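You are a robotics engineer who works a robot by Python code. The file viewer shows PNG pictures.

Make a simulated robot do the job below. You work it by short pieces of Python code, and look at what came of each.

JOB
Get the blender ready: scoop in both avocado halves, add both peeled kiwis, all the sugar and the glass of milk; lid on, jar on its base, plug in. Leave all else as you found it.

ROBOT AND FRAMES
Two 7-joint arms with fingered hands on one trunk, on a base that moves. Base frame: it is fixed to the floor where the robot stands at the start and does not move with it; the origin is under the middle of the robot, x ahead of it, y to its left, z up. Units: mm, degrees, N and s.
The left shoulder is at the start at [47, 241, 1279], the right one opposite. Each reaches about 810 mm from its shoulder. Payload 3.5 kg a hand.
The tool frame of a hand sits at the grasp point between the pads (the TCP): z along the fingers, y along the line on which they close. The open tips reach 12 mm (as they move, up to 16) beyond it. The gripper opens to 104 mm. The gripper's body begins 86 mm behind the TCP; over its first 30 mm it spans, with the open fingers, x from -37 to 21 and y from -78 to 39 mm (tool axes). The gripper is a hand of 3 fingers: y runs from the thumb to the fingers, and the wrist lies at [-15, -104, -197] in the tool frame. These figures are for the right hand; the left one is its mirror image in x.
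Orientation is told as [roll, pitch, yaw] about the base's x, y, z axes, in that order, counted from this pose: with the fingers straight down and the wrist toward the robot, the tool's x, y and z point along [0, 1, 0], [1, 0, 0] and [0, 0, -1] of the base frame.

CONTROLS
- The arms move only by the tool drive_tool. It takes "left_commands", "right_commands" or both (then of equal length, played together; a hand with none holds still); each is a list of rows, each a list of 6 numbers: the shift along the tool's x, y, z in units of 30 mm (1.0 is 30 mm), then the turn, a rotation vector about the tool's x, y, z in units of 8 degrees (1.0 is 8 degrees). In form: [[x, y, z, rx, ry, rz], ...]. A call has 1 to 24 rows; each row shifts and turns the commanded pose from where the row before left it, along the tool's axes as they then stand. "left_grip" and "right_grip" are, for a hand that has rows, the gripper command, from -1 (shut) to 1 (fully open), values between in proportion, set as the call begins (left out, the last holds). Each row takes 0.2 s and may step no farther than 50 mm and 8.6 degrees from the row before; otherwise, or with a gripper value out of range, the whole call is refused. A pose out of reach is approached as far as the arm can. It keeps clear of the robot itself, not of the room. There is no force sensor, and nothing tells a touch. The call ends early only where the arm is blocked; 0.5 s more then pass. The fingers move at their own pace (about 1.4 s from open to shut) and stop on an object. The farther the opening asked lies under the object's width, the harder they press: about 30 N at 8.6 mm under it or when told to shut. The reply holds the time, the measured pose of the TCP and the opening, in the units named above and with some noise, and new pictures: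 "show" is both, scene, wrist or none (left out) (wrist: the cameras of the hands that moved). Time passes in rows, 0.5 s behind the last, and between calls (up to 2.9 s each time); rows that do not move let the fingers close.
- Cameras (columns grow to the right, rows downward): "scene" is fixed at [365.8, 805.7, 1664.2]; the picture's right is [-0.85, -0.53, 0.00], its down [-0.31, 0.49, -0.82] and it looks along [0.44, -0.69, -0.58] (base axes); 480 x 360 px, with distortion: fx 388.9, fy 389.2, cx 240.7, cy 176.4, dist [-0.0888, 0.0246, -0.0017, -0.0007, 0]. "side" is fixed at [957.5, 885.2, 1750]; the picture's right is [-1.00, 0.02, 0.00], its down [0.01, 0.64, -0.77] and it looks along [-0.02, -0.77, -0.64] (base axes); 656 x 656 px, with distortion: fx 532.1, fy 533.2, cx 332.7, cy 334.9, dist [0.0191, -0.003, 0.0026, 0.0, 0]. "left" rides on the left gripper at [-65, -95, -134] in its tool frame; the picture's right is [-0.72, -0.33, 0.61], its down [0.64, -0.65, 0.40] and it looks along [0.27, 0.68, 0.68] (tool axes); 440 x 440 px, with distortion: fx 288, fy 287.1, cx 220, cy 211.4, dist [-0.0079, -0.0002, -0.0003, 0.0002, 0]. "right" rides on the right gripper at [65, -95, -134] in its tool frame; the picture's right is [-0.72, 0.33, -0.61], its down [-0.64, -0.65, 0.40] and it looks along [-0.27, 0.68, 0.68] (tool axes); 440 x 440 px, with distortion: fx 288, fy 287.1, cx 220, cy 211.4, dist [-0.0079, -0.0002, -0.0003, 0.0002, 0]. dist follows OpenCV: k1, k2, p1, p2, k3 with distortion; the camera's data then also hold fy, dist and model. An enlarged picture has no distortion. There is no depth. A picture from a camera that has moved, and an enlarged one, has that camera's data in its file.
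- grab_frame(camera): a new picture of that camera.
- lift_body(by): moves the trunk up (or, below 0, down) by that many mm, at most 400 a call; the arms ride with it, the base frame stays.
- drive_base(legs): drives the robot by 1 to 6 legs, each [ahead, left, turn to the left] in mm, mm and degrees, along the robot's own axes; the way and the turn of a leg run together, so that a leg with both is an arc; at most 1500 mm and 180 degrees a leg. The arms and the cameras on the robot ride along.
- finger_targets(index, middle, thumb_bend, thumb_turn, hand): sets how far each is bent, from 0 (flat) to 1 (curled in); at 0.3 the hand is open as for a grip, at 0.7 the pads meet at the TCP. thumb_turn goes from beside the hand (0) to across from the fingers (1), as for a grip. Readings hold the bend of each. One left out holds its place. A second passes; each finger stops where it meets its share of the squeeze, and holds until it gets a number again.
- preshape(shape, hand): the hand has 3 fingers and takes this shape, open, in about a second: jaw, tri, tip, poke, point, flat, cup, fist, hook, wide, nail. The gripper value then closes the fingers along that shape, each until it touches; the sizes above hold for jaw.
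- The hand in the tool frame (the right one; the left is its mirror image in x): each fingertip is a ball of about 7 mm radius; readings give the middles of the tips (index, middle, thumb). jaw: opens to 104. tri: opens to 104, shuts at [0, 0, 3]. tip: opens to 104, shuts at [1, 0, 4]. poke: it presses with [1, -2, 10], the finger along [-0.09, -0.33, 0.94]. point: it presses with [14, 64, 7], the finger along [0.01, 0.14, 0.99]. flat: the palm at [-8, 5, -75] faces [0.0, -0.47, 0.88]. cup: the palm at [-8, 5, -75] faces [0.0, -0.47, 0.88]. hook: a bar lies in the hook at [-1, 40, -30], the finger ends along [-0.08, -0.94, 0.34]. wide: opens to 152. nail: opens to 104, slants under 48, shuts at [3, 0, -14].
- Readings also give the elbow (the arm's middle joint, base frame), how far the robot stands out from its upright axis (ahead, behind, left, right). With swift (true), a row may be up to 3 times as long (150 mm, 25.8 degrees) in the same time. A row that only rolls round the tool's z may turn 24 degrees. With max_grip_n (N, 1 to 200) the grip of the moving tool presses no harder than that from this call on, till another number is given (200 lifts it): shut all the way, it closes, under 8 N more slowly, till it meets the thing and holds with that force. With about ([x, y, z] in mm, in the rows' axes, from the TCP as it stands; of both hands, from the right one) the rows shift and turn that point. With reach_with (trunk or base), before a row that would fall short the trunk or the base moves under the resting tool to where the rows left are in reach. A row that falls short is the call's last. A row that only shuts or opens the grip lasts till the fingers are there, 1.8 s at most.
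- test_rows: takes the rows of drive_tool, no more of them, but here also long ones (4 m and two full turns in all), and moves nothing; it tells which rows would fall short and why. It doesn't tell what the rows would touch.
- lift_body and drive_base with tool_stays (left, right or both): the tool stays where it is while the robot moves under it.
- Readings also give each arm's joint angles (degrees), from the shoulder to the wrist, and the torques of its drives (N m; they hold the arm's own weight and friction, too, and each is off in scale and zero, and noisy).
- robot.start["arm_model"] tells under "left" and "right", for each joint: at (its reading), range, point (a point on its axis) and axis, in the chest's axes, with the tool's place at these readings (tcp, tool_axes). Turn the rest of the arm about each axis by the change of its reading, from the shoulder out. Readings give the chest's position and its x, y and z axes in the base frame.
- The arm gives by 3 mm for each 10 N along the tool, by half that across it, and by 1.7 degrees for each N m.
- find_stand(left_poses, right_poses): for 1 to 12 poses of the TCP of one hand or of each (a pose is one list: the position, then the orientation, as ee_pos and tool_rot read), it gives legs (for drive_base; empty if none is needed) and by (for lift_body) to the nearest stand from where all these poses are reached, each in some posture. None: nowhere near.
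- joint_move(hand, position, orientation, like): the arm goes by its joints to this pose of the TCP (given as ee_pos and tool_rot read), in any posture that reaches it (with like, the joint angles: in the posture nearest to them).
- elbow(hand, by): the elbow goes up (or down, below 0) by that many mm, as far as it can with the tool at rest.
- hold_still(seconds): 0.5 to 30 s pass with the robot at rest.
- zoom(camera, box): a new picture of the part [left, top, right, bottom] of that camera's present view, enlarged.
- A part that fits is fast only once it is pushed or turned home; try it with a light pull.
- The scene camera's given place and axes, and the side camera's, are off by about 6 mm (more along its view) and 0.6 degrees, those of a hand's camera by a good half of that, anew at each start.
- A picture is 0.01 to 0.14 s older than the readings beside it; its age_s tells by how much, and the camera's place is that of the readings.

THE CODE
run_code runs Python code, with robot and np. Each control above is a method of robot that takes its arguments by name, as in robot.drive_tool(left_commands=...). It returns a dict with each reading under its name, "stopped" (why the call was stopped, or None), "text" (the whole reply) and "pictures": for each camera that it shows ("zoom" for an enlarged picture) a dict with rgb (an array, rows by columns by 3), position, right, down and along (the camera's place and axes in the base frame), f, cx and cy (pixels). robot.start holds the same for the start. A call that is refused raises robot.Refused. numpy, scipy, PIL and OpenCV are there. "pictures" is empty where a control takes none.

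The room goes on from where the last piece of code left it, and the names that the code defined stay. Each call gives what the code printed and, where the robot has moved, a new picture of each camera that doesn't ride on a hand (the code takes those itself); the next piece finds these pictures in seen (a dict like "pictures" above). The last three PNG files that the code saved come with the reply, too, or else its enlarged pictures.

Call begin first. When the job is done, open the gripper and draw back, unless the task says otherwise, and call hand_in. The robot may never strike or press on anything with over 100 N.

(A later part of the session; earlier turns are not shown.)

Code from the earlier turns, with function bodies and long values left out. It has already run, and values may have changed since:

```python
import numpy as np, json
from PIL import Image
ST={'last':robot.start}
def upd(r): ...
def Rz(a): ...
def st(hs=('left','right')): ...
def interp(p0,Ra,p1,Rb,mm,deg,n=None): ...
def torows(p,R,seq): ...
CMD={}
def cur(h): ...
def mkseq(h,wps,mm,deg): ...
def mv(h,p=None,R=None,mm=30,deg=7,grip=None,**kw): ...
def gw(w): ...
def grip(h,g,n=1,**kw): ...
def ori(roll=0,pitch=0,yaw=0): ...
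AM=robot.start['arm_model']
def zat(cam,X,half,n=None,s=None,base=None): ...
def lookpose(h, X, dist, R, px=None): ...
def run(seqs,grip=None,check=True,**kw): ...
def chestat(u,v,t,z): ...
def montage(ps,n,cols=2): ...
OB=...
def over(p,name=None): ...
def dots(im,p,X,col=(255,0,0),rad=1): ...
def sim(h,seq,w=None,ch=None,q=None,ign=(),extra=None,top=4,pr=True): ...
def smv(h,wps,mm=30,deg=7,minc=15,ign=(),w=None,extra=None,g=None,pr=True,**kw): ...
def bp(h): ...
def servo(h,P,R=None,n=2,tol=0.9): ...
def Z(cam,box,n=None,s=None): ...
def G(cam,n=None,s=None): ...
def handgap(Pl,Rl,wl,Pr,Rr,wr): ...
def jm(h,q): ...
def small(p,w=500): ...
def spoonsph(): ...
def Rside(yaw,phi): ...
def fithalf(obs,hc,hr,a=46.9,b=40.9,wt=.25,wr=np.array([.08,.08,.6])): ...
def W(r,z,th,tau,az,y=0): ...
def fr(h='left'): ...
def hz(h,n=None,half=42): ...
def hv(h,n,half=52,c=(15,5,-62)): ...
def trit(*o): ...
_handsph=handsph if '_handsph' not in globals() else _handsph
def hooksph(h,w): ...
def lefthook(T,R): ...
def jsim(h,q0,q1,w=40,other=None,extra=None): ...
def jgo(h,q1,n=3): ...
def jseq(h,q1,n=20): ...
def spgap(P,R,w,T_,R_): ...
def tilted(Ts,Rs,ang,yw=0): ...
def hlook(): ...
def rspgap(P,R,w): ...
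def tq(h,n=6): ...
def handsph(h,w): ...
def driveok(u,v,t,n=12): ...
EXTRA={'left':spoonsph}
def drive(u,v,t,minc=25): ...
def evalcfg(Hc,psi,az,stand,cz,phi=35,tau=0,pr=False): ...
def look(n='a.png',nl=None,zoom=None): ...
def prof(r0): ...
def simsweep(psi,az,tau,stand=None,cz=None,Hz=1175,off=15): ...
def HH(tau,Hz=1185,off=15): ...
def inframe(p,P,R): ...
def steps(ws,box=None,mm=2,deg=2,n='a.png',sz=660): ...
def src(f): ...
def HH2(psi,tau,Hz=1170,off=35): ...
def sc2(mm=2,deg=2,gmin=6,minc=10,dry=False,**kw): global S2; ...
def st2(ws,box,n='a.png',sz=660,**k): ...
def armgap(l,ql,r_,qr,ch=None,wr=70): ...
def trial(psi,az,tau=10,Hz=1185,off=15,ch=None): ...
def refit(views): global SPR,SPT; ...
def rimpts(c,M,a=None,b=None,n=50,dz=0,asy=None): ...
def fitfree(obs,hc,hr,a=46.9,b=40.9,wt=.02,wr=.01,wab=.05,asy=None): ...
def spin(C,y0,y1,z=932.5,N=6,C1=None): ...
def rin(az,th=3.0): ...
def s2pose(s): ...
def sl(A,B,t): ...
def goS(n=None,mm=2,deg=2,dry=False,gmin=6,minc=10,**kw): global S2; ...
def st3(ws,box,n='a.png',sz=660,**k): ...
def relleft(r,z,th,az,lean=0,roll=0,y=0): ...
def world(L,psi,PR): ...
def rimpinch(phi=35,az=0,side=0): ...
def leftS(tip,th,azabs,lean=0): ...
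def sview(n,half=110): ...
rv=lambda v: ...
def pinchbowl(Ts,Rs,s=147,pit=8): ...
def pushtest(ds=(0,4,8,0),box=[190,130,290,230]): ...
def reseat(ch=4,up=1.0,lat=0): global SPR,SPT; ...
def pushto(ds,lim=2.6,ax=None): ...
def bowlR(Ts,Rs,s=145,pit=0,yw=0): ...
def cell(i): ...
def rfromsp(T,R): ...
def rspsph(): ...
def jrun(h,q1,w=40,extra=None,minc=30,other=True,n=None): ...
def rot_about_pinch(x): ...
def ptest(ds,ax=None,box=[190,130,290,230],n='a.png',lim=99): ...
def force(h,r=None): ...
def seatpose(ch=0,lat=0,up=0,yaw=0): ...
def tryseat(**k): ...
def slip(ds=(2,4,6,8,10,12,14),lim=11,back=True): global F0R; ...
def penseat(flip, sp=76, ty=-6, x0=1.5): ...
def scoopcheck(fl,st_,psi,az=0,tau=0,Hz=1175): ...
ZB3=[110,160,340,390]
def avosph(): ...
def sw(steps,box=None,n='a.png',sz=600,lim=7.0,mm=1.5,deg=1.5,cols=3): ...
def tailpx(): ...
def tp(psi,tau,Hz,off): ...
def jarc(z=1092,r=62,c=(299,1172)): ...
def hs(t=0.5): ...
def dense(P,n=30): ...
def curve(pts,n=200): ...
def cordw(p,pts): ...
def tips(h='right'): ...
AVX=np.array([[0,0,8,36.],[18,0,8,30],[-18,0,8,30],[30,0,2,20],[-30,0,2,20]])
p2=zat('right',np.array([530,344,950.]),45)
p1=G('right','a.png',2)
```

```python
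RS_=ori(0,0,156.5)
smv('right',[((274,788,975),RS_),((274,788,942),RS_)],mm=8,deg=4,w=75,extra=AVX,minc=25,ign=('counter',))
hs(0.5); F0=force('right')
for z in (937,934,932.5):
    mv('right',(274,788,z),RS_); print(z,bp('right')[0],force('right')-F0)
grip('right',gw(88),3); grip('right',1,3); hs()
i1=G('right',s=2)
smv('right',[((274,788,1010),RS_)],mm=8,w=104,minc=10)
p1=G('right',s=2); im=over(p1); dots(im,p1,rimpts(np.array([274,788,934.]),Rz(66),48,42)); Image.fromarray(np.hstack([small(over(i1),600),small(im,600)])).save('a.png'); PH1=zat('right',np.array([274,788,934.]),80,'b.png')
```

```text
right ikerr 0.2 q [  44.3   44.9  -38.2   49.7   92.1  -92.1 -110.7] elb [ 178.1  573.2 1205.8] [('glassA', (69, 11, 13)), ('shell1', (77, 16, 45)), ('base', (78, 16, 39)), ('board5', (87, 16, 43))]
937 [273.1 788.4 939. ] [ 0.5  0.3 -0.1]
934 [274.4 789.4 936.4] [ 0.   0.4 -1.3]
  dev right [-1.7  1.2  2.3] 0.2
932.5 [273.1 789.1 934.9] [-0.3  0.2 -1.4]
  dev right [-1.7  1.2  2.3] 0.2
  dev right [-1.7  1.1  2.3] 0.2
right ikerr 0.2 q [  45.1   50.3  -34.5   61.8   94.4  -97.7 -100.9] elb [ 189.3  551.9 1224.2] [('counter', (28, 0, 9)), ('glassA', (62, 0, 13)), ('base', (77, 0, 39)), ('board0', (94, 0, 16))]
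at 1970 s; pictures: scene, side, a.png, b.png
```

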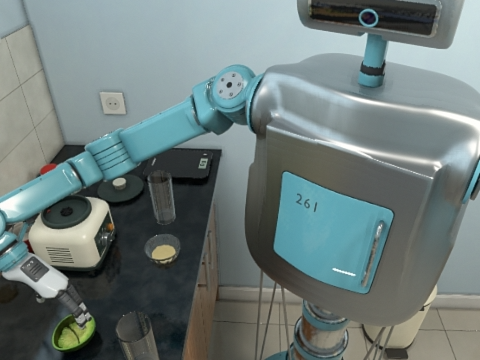

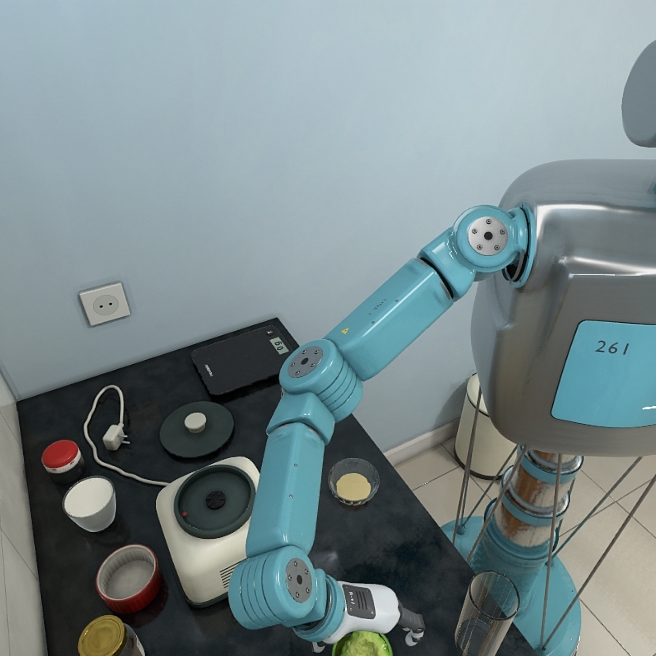

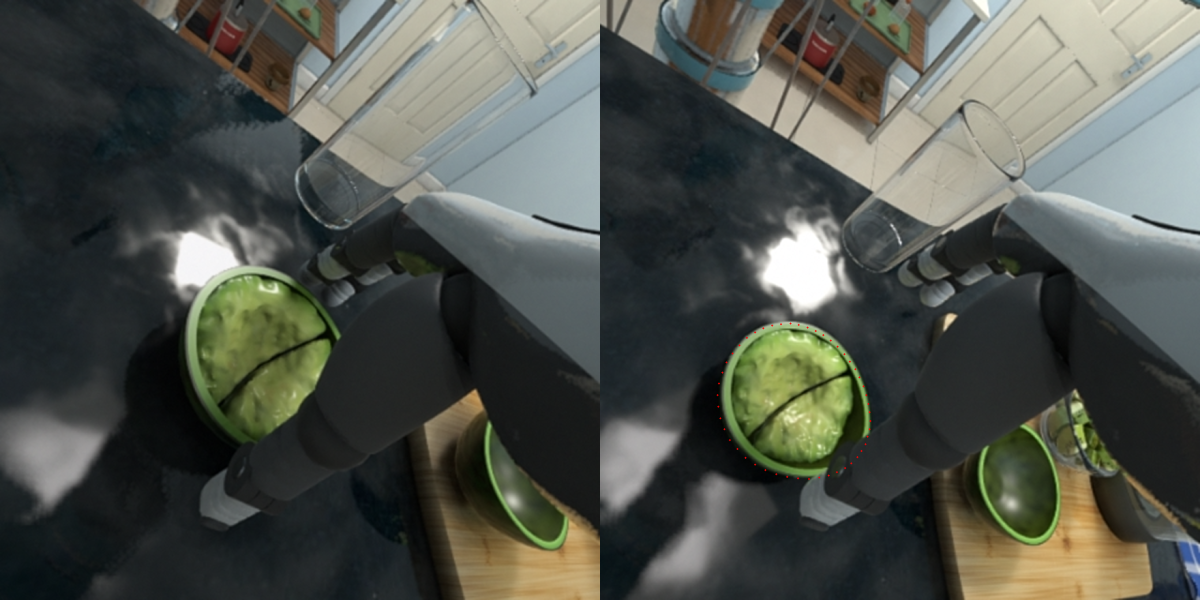

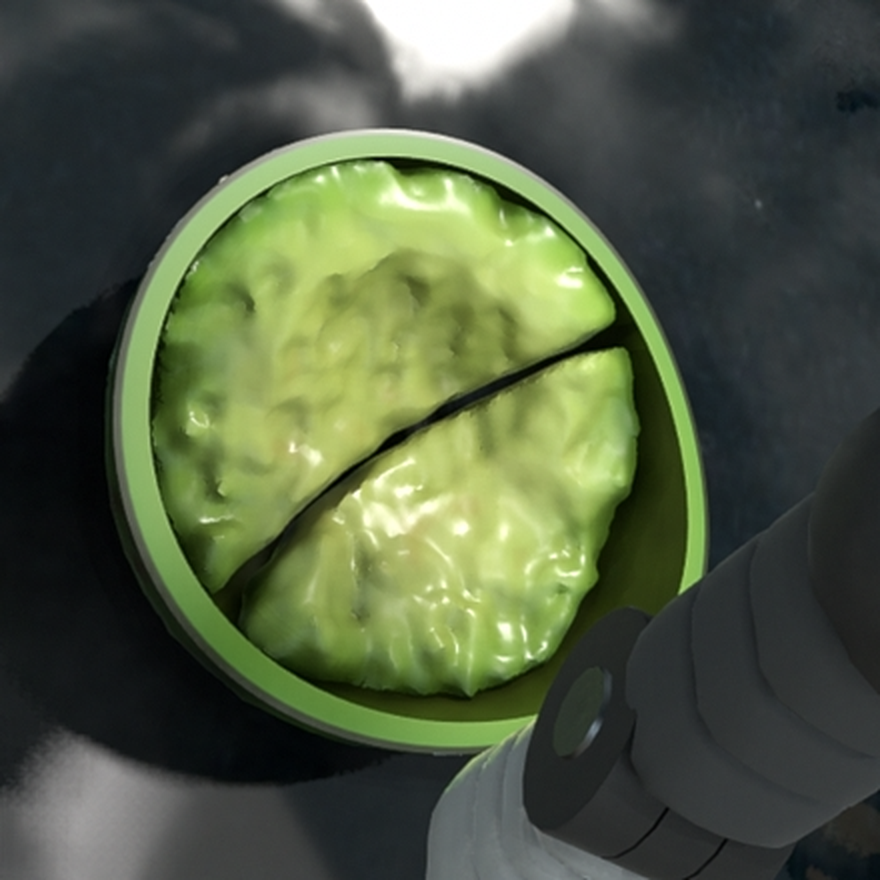

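```python
P1=np.array([(385,128),(450,138),(520,170),(590,235),(650,320),(690,420),(707,520),(704,575),(470,752),(400,748),(300,715),(210,650),(145,560),(115,460),(120,350),(155,260),(220,180),(300,140)],float)
HC2,HM2,ab=fitfree([(PH1,P1)],np.array([274,788,934.]),Rz(66),47.8,41.4,wt=np.array([.02,.02,3]),wr=.1,wab=.1)
EXTRA.pop('right',None); OB['avo2']=[274,788,48,936]
CMD.pop('right')
smv('right',[((280,790,1100),ori(0,0,140)),((300,790,1190),ori(0,0,70)),((325,790,1200),ori(0,0,30))],mm=20,deg=6,w=104,minc=25)
st(); print(driveok(-300,760,0)); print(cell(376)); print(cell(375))
```

```text
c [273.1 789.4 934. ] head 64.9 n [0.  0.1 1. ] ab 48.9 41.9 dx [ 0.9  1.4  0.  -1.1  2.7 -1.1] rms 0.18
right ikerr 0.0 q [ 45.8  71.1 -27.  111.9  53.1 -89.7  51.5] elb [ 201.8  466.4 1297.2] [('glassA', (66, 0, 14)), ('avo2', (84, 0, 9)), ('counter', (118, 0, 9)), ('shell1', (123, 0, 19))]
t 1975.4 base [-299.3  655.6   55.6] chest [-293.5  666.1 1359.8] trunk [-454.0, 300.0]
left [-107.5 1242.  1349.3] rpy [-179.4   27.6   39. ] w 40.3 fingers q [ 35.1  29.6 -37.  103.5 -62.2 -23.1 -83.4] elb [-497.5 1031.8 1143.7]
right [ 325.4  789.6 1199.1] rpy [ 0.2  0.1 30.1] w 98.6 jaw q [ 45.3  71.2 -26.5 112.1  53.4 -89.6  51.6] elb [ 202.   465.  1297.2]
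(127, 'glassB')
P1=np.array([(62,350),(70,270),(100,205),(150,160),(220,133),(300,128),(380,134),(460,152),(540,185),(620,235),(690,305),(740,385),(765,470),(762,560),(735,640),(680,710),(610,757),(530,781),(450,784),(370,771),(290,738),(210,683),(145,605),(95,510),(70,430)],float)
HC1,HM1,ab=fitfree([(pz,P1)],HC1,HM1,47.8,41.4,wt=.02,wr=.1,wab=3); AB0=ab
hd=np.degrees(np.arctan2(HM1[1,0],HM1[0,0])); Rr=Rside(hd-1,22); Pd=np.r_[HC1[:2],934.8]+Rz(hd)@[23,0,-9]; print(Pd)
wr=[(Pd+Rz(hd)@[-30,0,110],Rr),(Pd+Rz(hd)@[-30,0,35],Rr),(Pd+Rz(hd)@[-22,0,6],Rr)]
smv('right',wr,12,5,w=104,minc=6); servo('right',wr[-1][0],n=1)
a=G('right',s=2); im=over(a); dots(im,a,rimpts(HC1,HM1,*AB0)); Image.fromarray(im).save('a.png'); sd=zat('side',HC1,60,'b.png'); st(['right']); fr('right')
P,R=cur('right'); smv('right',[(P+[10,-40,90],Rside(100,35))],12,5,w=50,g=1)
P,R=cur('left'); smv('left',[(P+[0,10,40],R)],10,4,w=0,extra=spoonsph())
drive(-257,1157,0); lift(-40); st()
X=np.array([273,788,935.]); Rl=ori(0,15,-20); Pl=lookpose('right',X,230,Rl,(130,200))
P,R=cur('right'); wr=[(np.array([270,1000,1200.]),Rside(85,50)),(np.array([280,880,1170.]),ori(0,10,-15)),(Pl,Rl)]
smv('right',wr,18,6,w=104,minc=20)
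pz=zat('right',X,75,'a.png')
at 1975 s; pictures: scene, side
```

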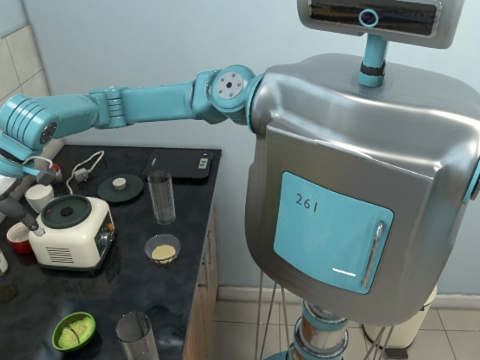

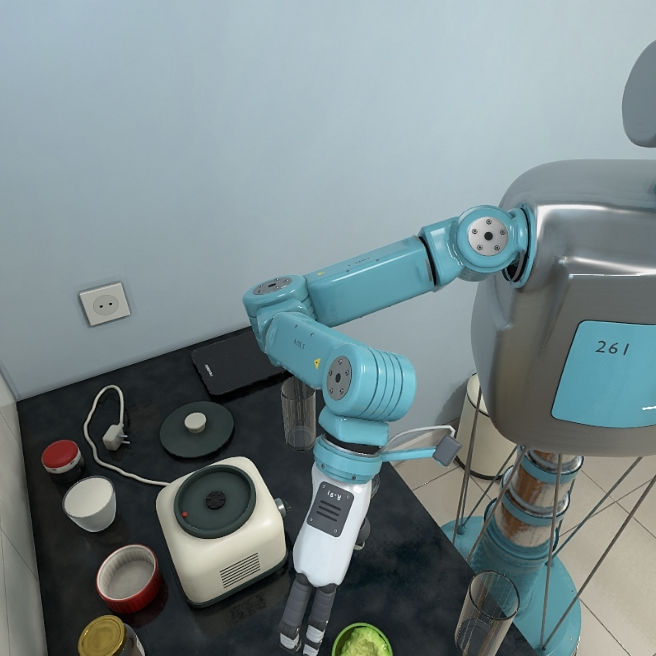

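```python
drive(-300,760,0); print(driveok(-257,1157,0)); drive(-257,1157,0); st()
X=np.array([273,789,935.]); Rl=ori(0,15,-20); Pl=lookpose('right',X,230,Rl,(130,200))
P,R=cur('right'); wr=[(np.array([270,770,1170.]),ori(0,10,-20)),(Pl,Rl)]
smv('right',wr,18,6,w=104,minc=20); hs()
pz=zat('right',X,75,'a.png')
```

```text
drive clearance (127, 'glassB')
(115, 'jar')
drive clearance (115, 'jar')
t 1982.1 base [-257.1 1156.3    0.4] chest [-242.6 1156.7 1360.9] trunk [-454.0, 300.0]
left [ 336.2 1329.  1350.2] rpy [-179.4   27.5  -16.5] w 39.8 fingers q [ 35.1  29.6 -37.  103.5 -62.3 -23.1 -83.4] elb [ -56.7 1533.3 1145.7]
right [ 208.4  717.  1199.6] rpy [  0.    0.  -25.2] w 98.6 jaw q [ 45.5  71.1 -26.6 111.9  53.3 -89.7  51.3] elb [-126.1  634.7 1297.7]
right ikerr 0.0 q [ 37.3  54.9 -37.3  87.1  47.9 -74.4  39.8] elb [ -94.5  679.9 1219.7] [('avo2', (37, 15, 9)), ('glassA', (65, 14, 32)), ('counter', (70, 15, 19)), ('base', (88, 15, 13))]
at 1986 s; pictures: scene, side, a.png
```

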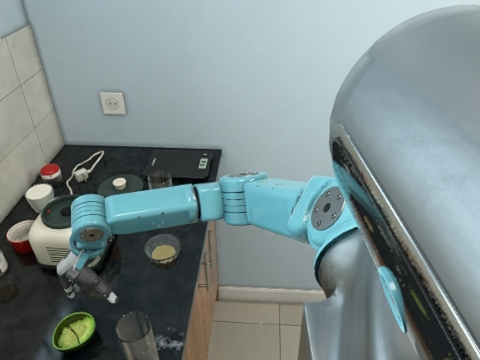

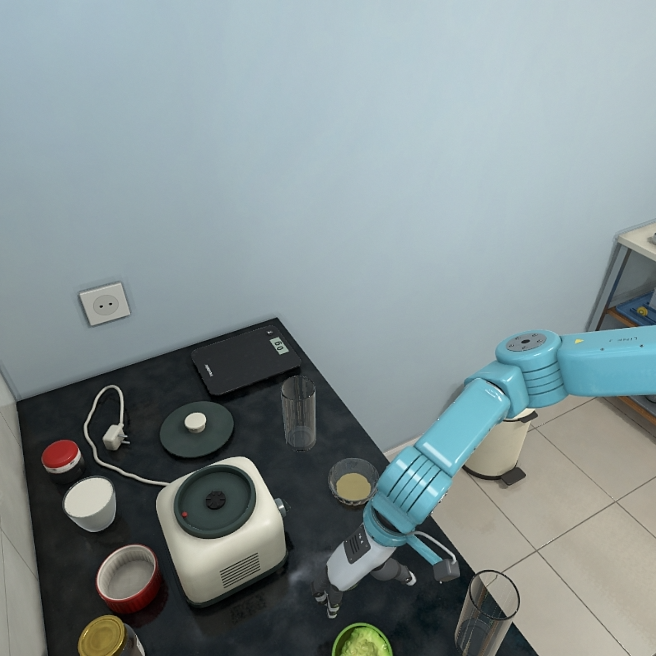

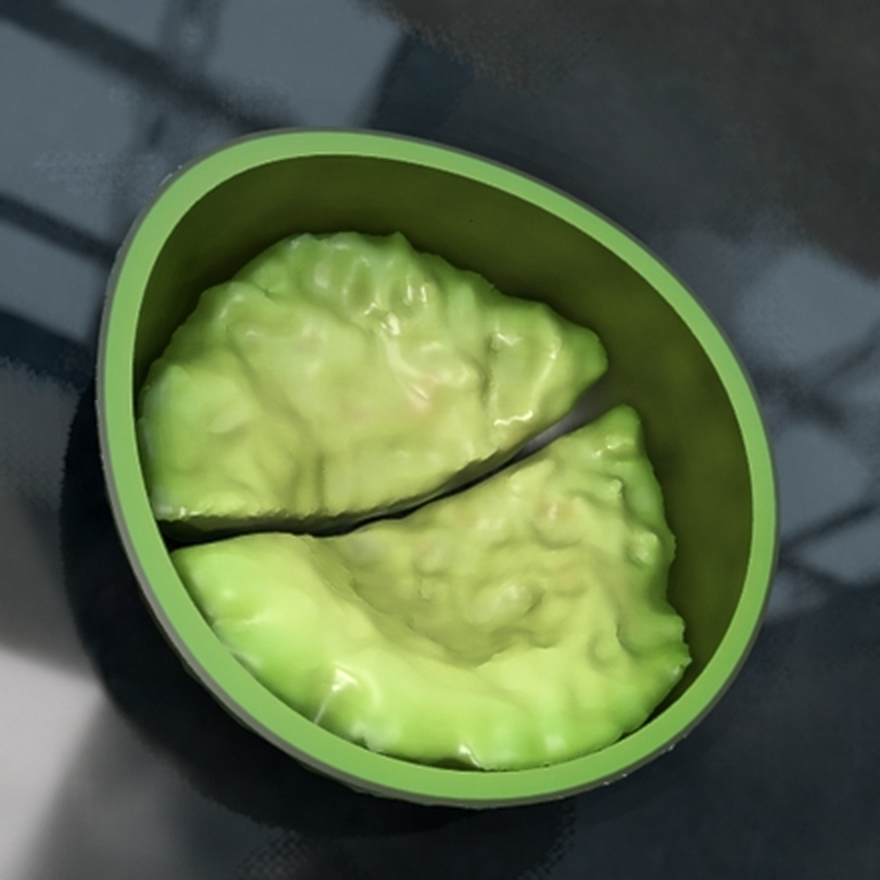

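```python
P2=np.array([(97,400),(102,310),(125,235),(170,170),(230,137),(310,127),(400,135),(490,160),(570,195),(650,250),(720,330),(765,420),(778,520),(765,610),(725,695),(660,755),(580,792),(490,804),(400,792),(310,760),(230,705),(165,625),(120,530)],float)
fitfree([(PH1,P1),(pz,P2)],HC2,HM2,48.9,41.9,wt=.02,wr=.1,wab=.05)
HC1,HM1,ab=fitfree([(pz,P2)],HC2,HM2,48.5,41.6,wt=np.array([.02,.02,1]),wr=.1,wab=.3); AB0=ab
hd=np.degrees(np.arctan2(HM1[1,0],HM1[0,0])); Rr=Rside(hd-1,22); Pd=np.r_[HC1[:2],934.8]+Rz(hd)@[23,0,-9]; print(Pd)
wr=[(Pd+Rz(hd)@[-30,0,110],Rr),(Pd+Rz(hd)@[-30,0,35],Rr),(Pd+Rz(hd)@[-22,0,6],Rr)]
OB.pop('avo2',None)
smv('right',wr,12,5,w=104,minc=6); servo('right',wr[-1][0],n=1)
a=G('right',s=2); im=over(a); dots(im,a,rimpts(HC1,HM1,*AB0)); Image.fromarray(im).save('a.png'); st(['right']); fr('right')
```

```text
c [273.  787.6 935.6] head 59.5 n [-0.  0.  1.] ab 47.6 41.6 dx [-1.8 -0.8  1.5  0.5 -1.7 -5.4] rms 0.75
c [272.9 786.8 934.2] head 59.2 n [-0.  0.  1.] ab 48.4 41.5 dx [-2.5 -1.   0.   0.1 -1.3 -5.8] rms 0.48
[284.7 806.5 925.8]
right ikerr 0.0 q [ 10.4  27.2   5.2  58.7 111.5 -35.8 -19.4] elb [-155.3  777.1 1099.3] [('counter', (12, 24, 19)), ('glassA', (41, 24, 39)), ('sugar', (56, 24, 38)), ('base', (88, 0, 13))]
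at [273.1 789.1 931.3] err [-0.4  1.4 -0.5]
t 1992.6 base [-257.  1156.4    0.4] chest [-243.2 1157.6 1359.8] trunk [-454.0, 300.0]
right [273.6 788.6 930.8] rpy [ 67.8   0.  -31.8] w 98.6 jaw q [ 10.3  26.9   5.3  59.2 110.7 -35.7 -19. ] elb [-159.2  777.7 1098.1]
98.6 [[5.9, 58.9, 3.2], [-10.2, 59.4, 3.5], [0.1, -59.9, 0.9]] [0.3, 0.3, 0.34, 0.97]
at 1993 s; pictures: scene, side, a.png
```

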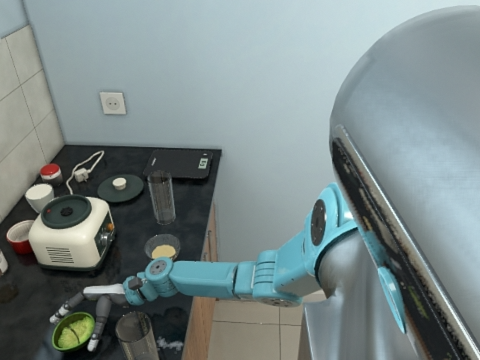

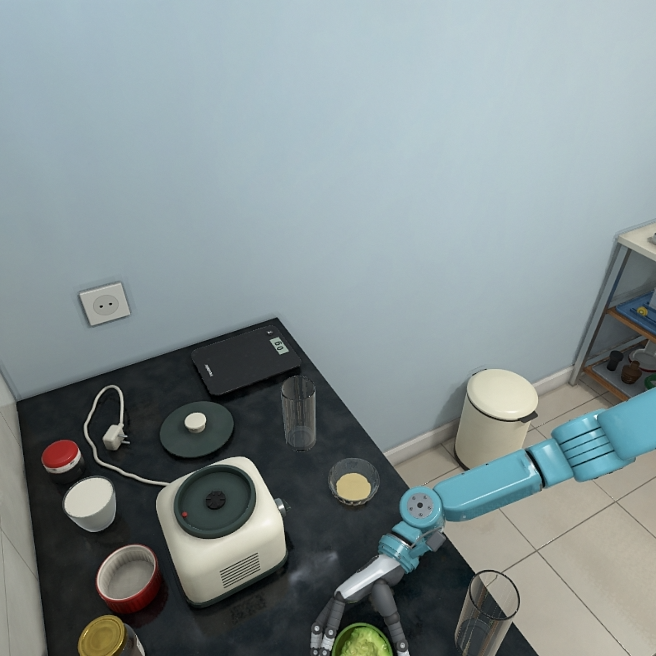

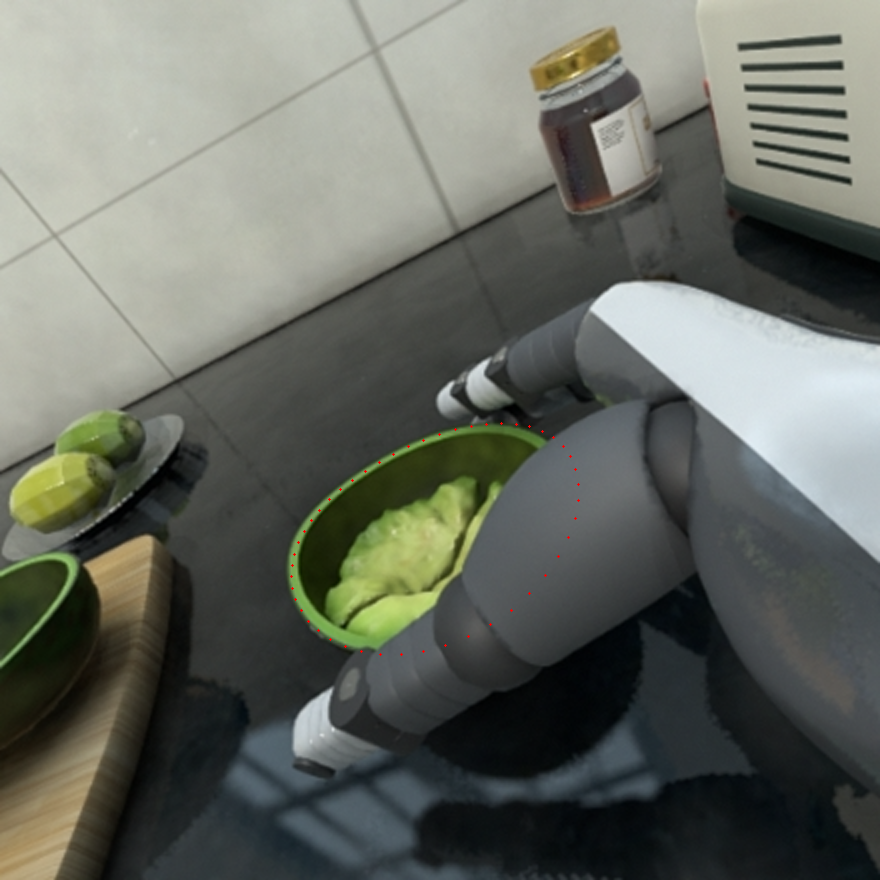

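```python
OFR=cur('right')[0]-bp('right')[0]
smv('right',[(Pd+OFR+[0,0,0.5],Rr)],4,3,w=104,minc=4)
a=Z('right',ZB3); im1=over(a); dots(im1,a,rimpts(HC1,HM1,*AB0)); s1=Z('scene',[30,270,130,360])
grip('right',-1,10,max_grip_n=9); upd(robot.hold_still(seconds=1)); fr('right')
a=G('right'); HT=a['R'].T@(HC1-a['P'])+[0,2,0]; HRt=a['R'].T@Rz(hd); AB=(48.3,39.5); print(HT)
EXTRA['right']=avosph
P,R=cur('right'); run({'right':mkseq('right',[(P+[0,0,25],R)],3,3)}); upd(robot.hold_still(seconds=1.5)); fr('right')
a=Z('right',ZB3); im2=over(a); dots(im2,a,rimpts(a['P']+a['R']@HT,a['R']@HRt,*AB)); s2=Z('scene',[30,260,130,360])
Image.fromarray(np.hstack([small(im1,700),small(im2,700)])).save('a.png'); montage([small(s1,500),small(s2,500)],'b.png')
```

```text
right ikerr 0.1 q [ 12.6  25.1   4.3  56.9 110.1 -34.7 -20.2] elb [-144.4  787.8 1096.5] [('counter', (7, 5, 19)), ('glassA', (27, 5, 39)), ('sugar', (56, 0, 38)), ('board5', (79, 5, 32))]
64.0 [[6.2, 38.1, 4.4], [-10.9, 31.4, 3.3], [0.5, -42.5, 3.1]] [0.47, 0.51, 0.42, 0.99]
[ -2.1   1.4 -24.6]
65.0 [[5.9, 36.9, 3.5], [-10.9, 31.4, 3.3], [1.3, -42.7, 4.5]] [0.47, 0.51, 0.41, 0.99]
at 2002 s; pictures: scene, side, a.png, b.png
```

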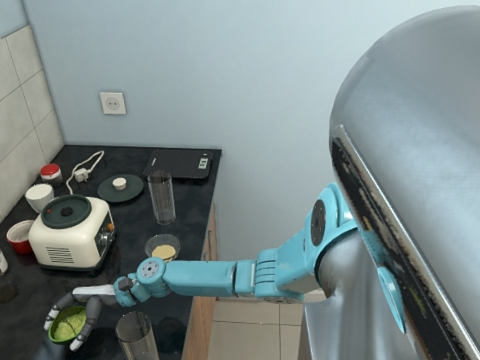

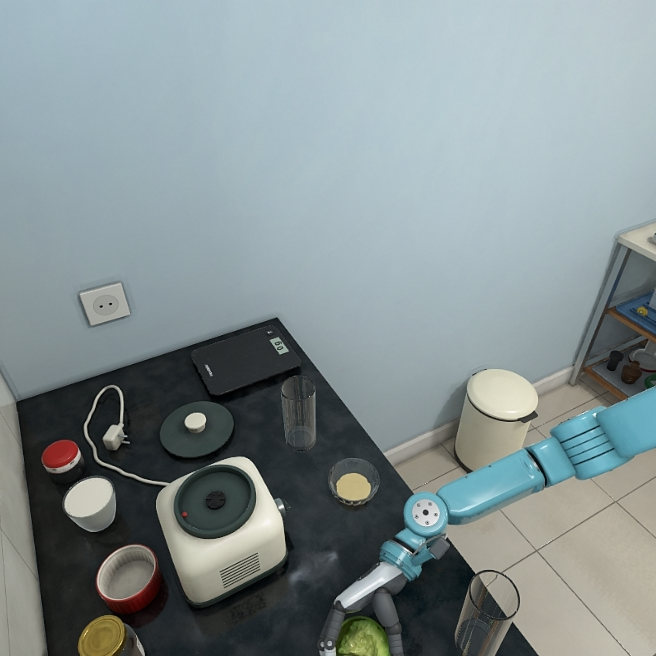

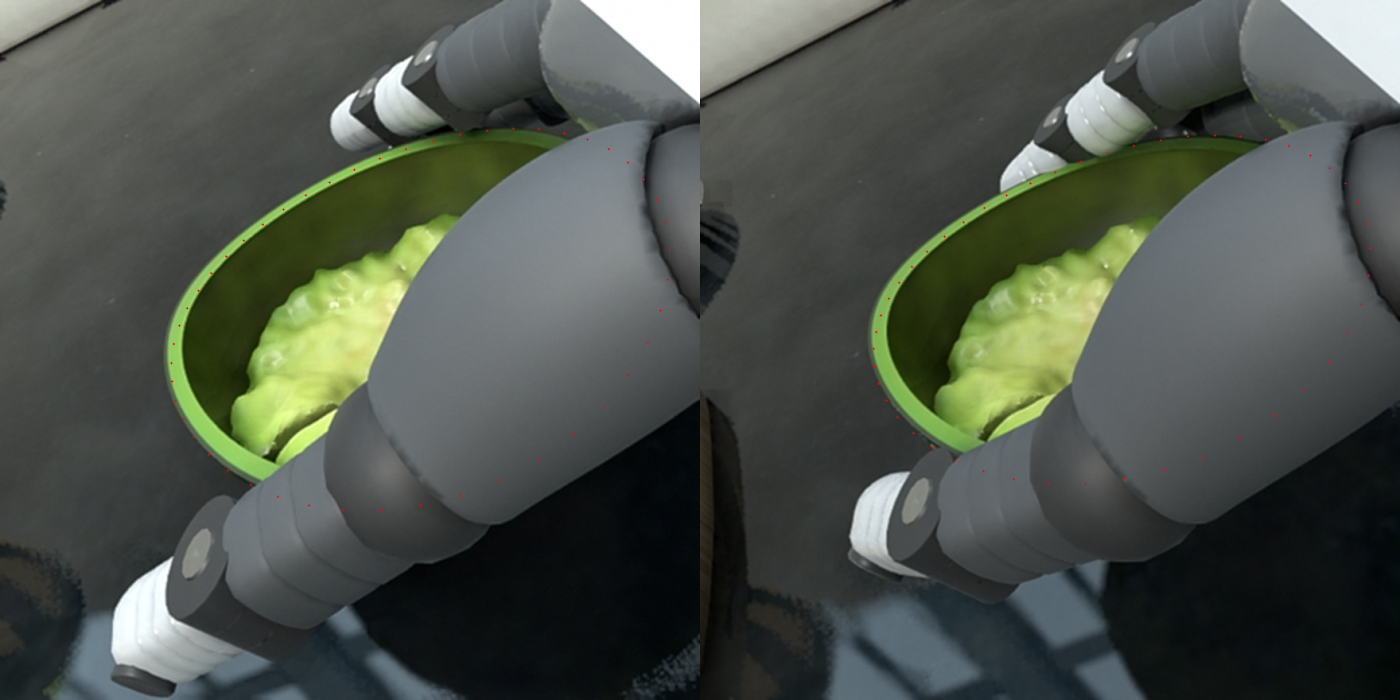

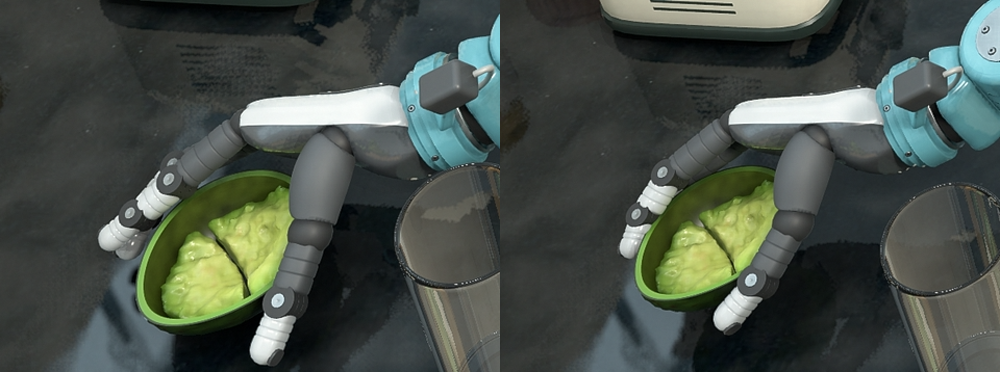

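```python
print(ST.keys()); 
pics=[(k,v) for k,v in globals().items() if isinstance(v,dict) and 'rgb' in v and 'P' in v]
print([(k,np.round(v['P']).tolist()) for k,v in pics][-40:])
def tH(): return [(HRt.T@(np.array(t)-HT)).round(1) for t in ST['last']['right_fingertips']]
print(tH()); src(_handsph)
```

```text
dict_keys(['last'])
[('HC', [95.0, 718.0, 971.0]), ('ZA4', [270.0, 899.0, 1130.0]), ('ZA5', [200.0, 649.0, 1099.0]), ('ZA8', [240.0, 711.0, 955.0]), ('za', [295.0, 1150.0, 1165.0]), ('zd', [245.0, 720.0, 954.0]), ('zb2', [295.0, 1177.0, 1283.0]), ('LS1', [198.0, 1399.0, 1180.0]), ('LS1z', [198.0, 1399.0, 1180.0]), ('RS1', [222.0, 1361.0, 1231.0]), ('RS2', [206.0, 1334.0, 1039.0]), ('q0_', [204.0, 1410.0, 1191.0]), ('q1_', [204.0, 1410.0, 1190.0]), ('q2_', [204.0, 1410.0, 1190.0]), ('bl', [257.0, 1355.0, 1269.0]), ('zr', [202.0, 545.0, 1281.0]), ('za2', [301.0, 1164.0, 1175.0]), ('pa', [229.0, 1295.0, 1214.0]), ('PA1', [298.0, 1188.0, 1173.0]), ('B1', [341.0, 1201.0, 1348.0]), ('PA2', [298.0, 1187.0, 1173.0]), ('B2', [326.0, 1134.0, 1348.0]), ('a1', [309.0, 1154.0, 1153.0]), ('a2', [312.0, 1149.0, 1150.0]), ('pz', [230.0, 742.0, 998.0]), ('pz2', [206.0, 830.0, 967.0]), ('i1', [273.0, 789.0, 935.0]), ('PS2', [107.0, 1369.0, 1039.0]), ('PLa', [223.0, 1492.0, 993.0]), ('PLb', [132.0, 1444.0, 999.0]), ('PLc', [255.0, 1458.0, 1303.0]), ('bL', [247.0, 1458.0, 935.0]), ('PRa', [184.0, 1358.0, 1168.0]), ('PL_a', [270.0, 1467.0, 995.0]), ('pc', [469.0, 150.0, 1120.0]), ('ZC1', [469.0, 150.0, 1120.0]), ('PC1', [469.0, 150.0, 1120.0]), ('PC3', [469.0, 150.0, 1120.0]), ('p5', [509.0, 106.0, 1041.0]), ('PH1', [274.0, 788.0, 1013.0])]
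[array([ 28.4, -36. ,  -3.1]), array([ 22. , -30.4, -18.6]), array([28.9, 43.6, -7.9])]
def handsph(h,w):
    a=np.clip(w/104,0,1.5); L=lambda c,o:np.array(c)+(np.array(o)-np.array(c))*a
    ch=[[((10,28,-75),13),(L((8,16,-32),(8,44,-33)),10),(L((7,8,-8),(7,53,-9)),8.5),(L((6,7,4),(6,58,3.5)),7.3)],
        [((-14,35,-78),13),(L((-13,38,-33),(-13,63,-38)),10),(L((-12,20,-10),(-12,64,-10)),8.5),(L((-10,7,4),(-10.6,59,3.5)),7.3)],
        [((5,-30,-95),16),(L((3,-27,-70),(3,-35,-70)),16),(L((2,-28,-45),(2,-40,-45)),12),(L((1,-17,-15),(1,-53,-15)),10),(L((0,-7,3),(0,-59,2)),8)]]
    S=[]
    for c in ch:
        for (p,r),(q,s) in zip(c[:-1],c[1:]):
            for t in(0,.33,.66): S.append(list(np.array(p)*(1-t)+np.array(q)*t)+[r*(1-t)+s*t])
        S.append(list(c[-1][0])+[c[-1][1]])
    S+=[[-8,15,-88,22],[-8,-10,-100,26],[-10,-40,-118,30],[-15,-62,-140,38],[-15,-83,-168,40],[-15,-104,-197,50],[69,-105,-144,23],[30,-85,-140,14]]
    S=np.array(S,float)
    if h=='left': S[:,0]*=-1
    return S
at 2002 s; pictures: none, as the robot has not moved
```

```python
S2=dict(r=85,z=60,th=35,az=0,psi=85,tau=5,lean=0,roll=0,y=0,Hz=1185,off=10); lA,rA=s2pose(S2)
print(cur('left')[0],lA[0])
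smv('left',[lA],12,5,w=0,extra=spoonsph(),minc=20)
P,R=cur('right')
seq=[(P+[8,0,90],R),(P+[20,30,230],Rz(12)@R),(np.array([300,1020,1190.]),rA[1]),rA]
sq=mkseq('right',seq,14,5); print(min(handgap(*lA,0,*x,65)[0] for x in sq))
smv('right',seq,12,4,w=65,extra=avosph(),minc=15,ign=('counter',)); fr('right')
OFFL=cur('left')[0]-bp('left')[0]; print(OFFL)
r=look('a.png',None,[20,90,340,410]); pl=G('left',s=2); im=over(pl); dots(im,pl,rimpts(r[4],r[5],*AB)); Image.fromarray(im).save('b.png'); st()
```

```text
[ 336.1 1329.4 1348.9] [ 346.7 1282.2 1378.9]
left ikerr 0.0 q [  50.6   35.1  -51.6  102.9  -44.9  -26.7 -103.2] elb [ -18.4 1554.  1200.1] [('jar', (129, 0, 49)), ('rack0', (130, 0, 58)), ('jhandle', (134, 0, 49)), ('rack1', (164, 1, 58))]
136.9
right ikerr 0.3 q [ 41.5  17.7 -38.8  98.1  38.4 -47.9  74.7] elb [ -19.   843.3 1146.9] [('glassA', (32, 0, 39)), ('jar', (48, 49, 41)), ('spout', (50, 47, 41)), ('jhandle', (78, 49, 42))]
60.8 [[5.8, 36.4, 4.3], [-11.4, 30.1, 4.5], [0.7, -42.4, 3.6]] [0.48, 0.52, 0.43, 0.99]
[-0.5  0.3 -0.8]
tip in H [82.2  1.5 61.9] tq [3.03, -0.41, -0.06, -0.15] [3.35, -0.23, 1.03, 0.03] w 60.8 [-43.7, 29.1, -39.0]
t 2014.2 base [-257.  1156.4    0.4] chest [-244.  1157.4 1361.6] trunk [-454.0, 300.0]
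left [ 347.3 1282.1 1379.3] rpy [-160.3   29.7   -7.2] w 40.1 fingers q [  50.8   35.4  -51.8  103.1  -44.5  -26.7 -103.3] elb [ -15.2 1556.8 1201.9]
right [ 300.7 1187.1 1174.4] rpy [62.7  0.1 -6.2] w 60.8 jaw q [ 42.3  17.8 -40.   97.7  37.9 -47.6  76.2] elb [ -14.7  842.9 1148.9]
at 2014 s; pictures: scene, side, a.png, b.png
```

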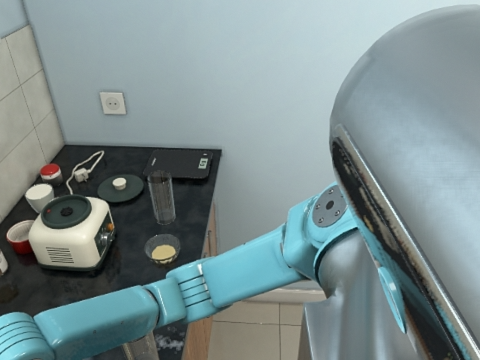

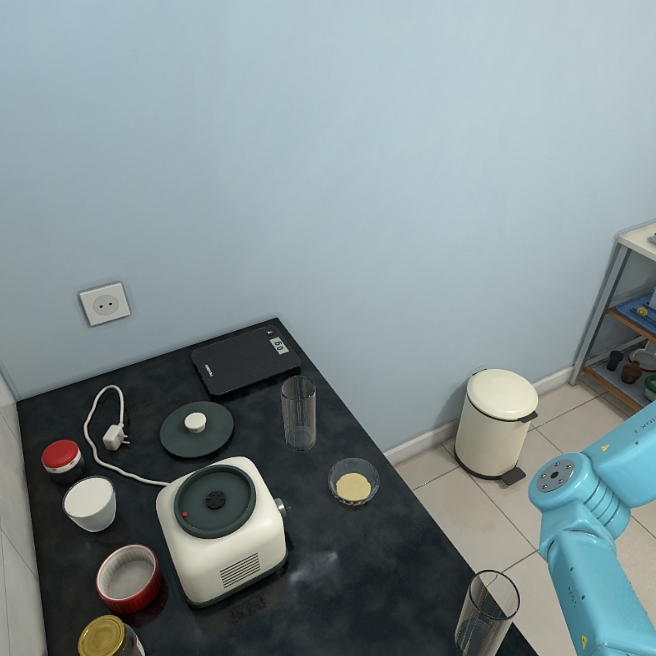

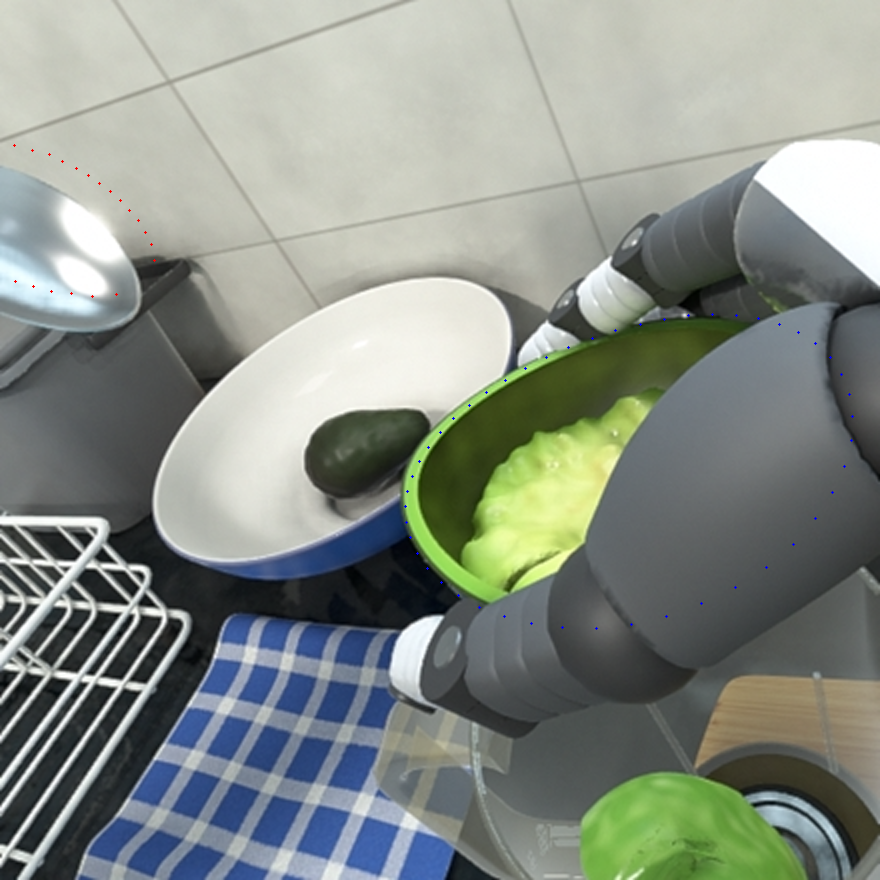

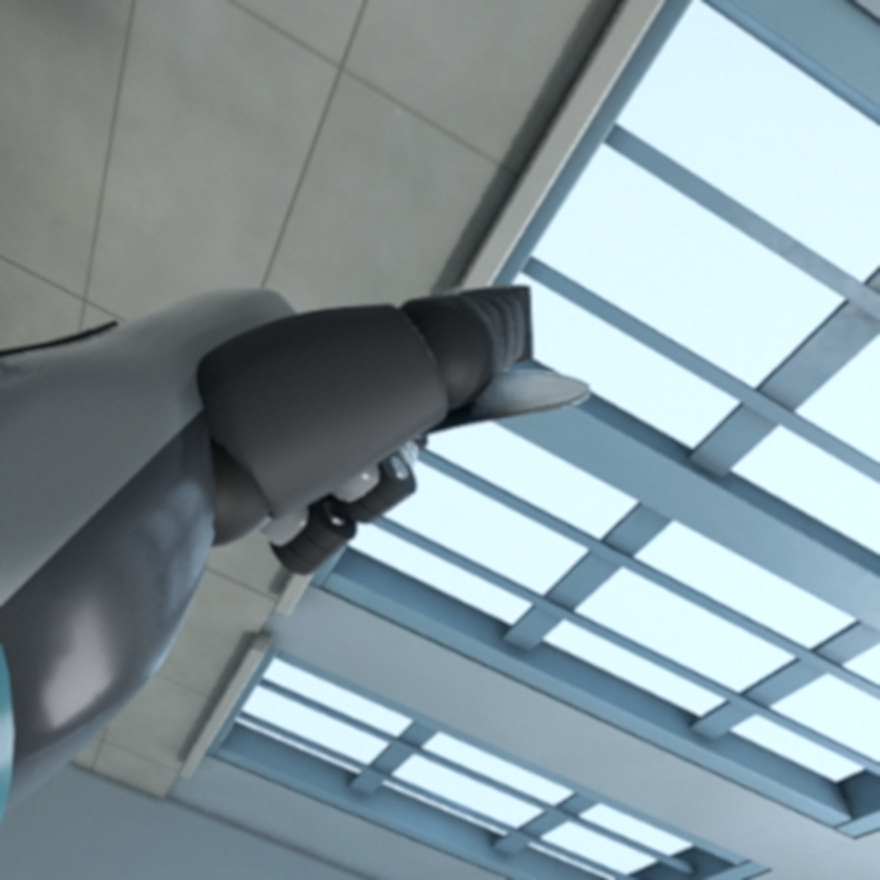

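```python
PL1=Z('left',[150,110,330,290],'c.png')
goS(mm=6,deg=4,r=62,z=38,th=35); PA1,B1=sview('a.png',90)
goS(mm=6,deg=4,r=55,z=28,th=-15); PA2,B2=sview('b.png',90)
```

```text
gap 105.0 ('jar', (119, 5, 49)) ('jar', (48, 0, 41)) w 59.9 -42.4
  dev left [1.9 0.  2.5] 0.2
gap 68.5 ('jar', (114, 12, 49)) ('jar', (48, 0, 41)) w 61.5 -42.7
at 2019 s; pictures: scene, side, c.png, a.png, b.png
```

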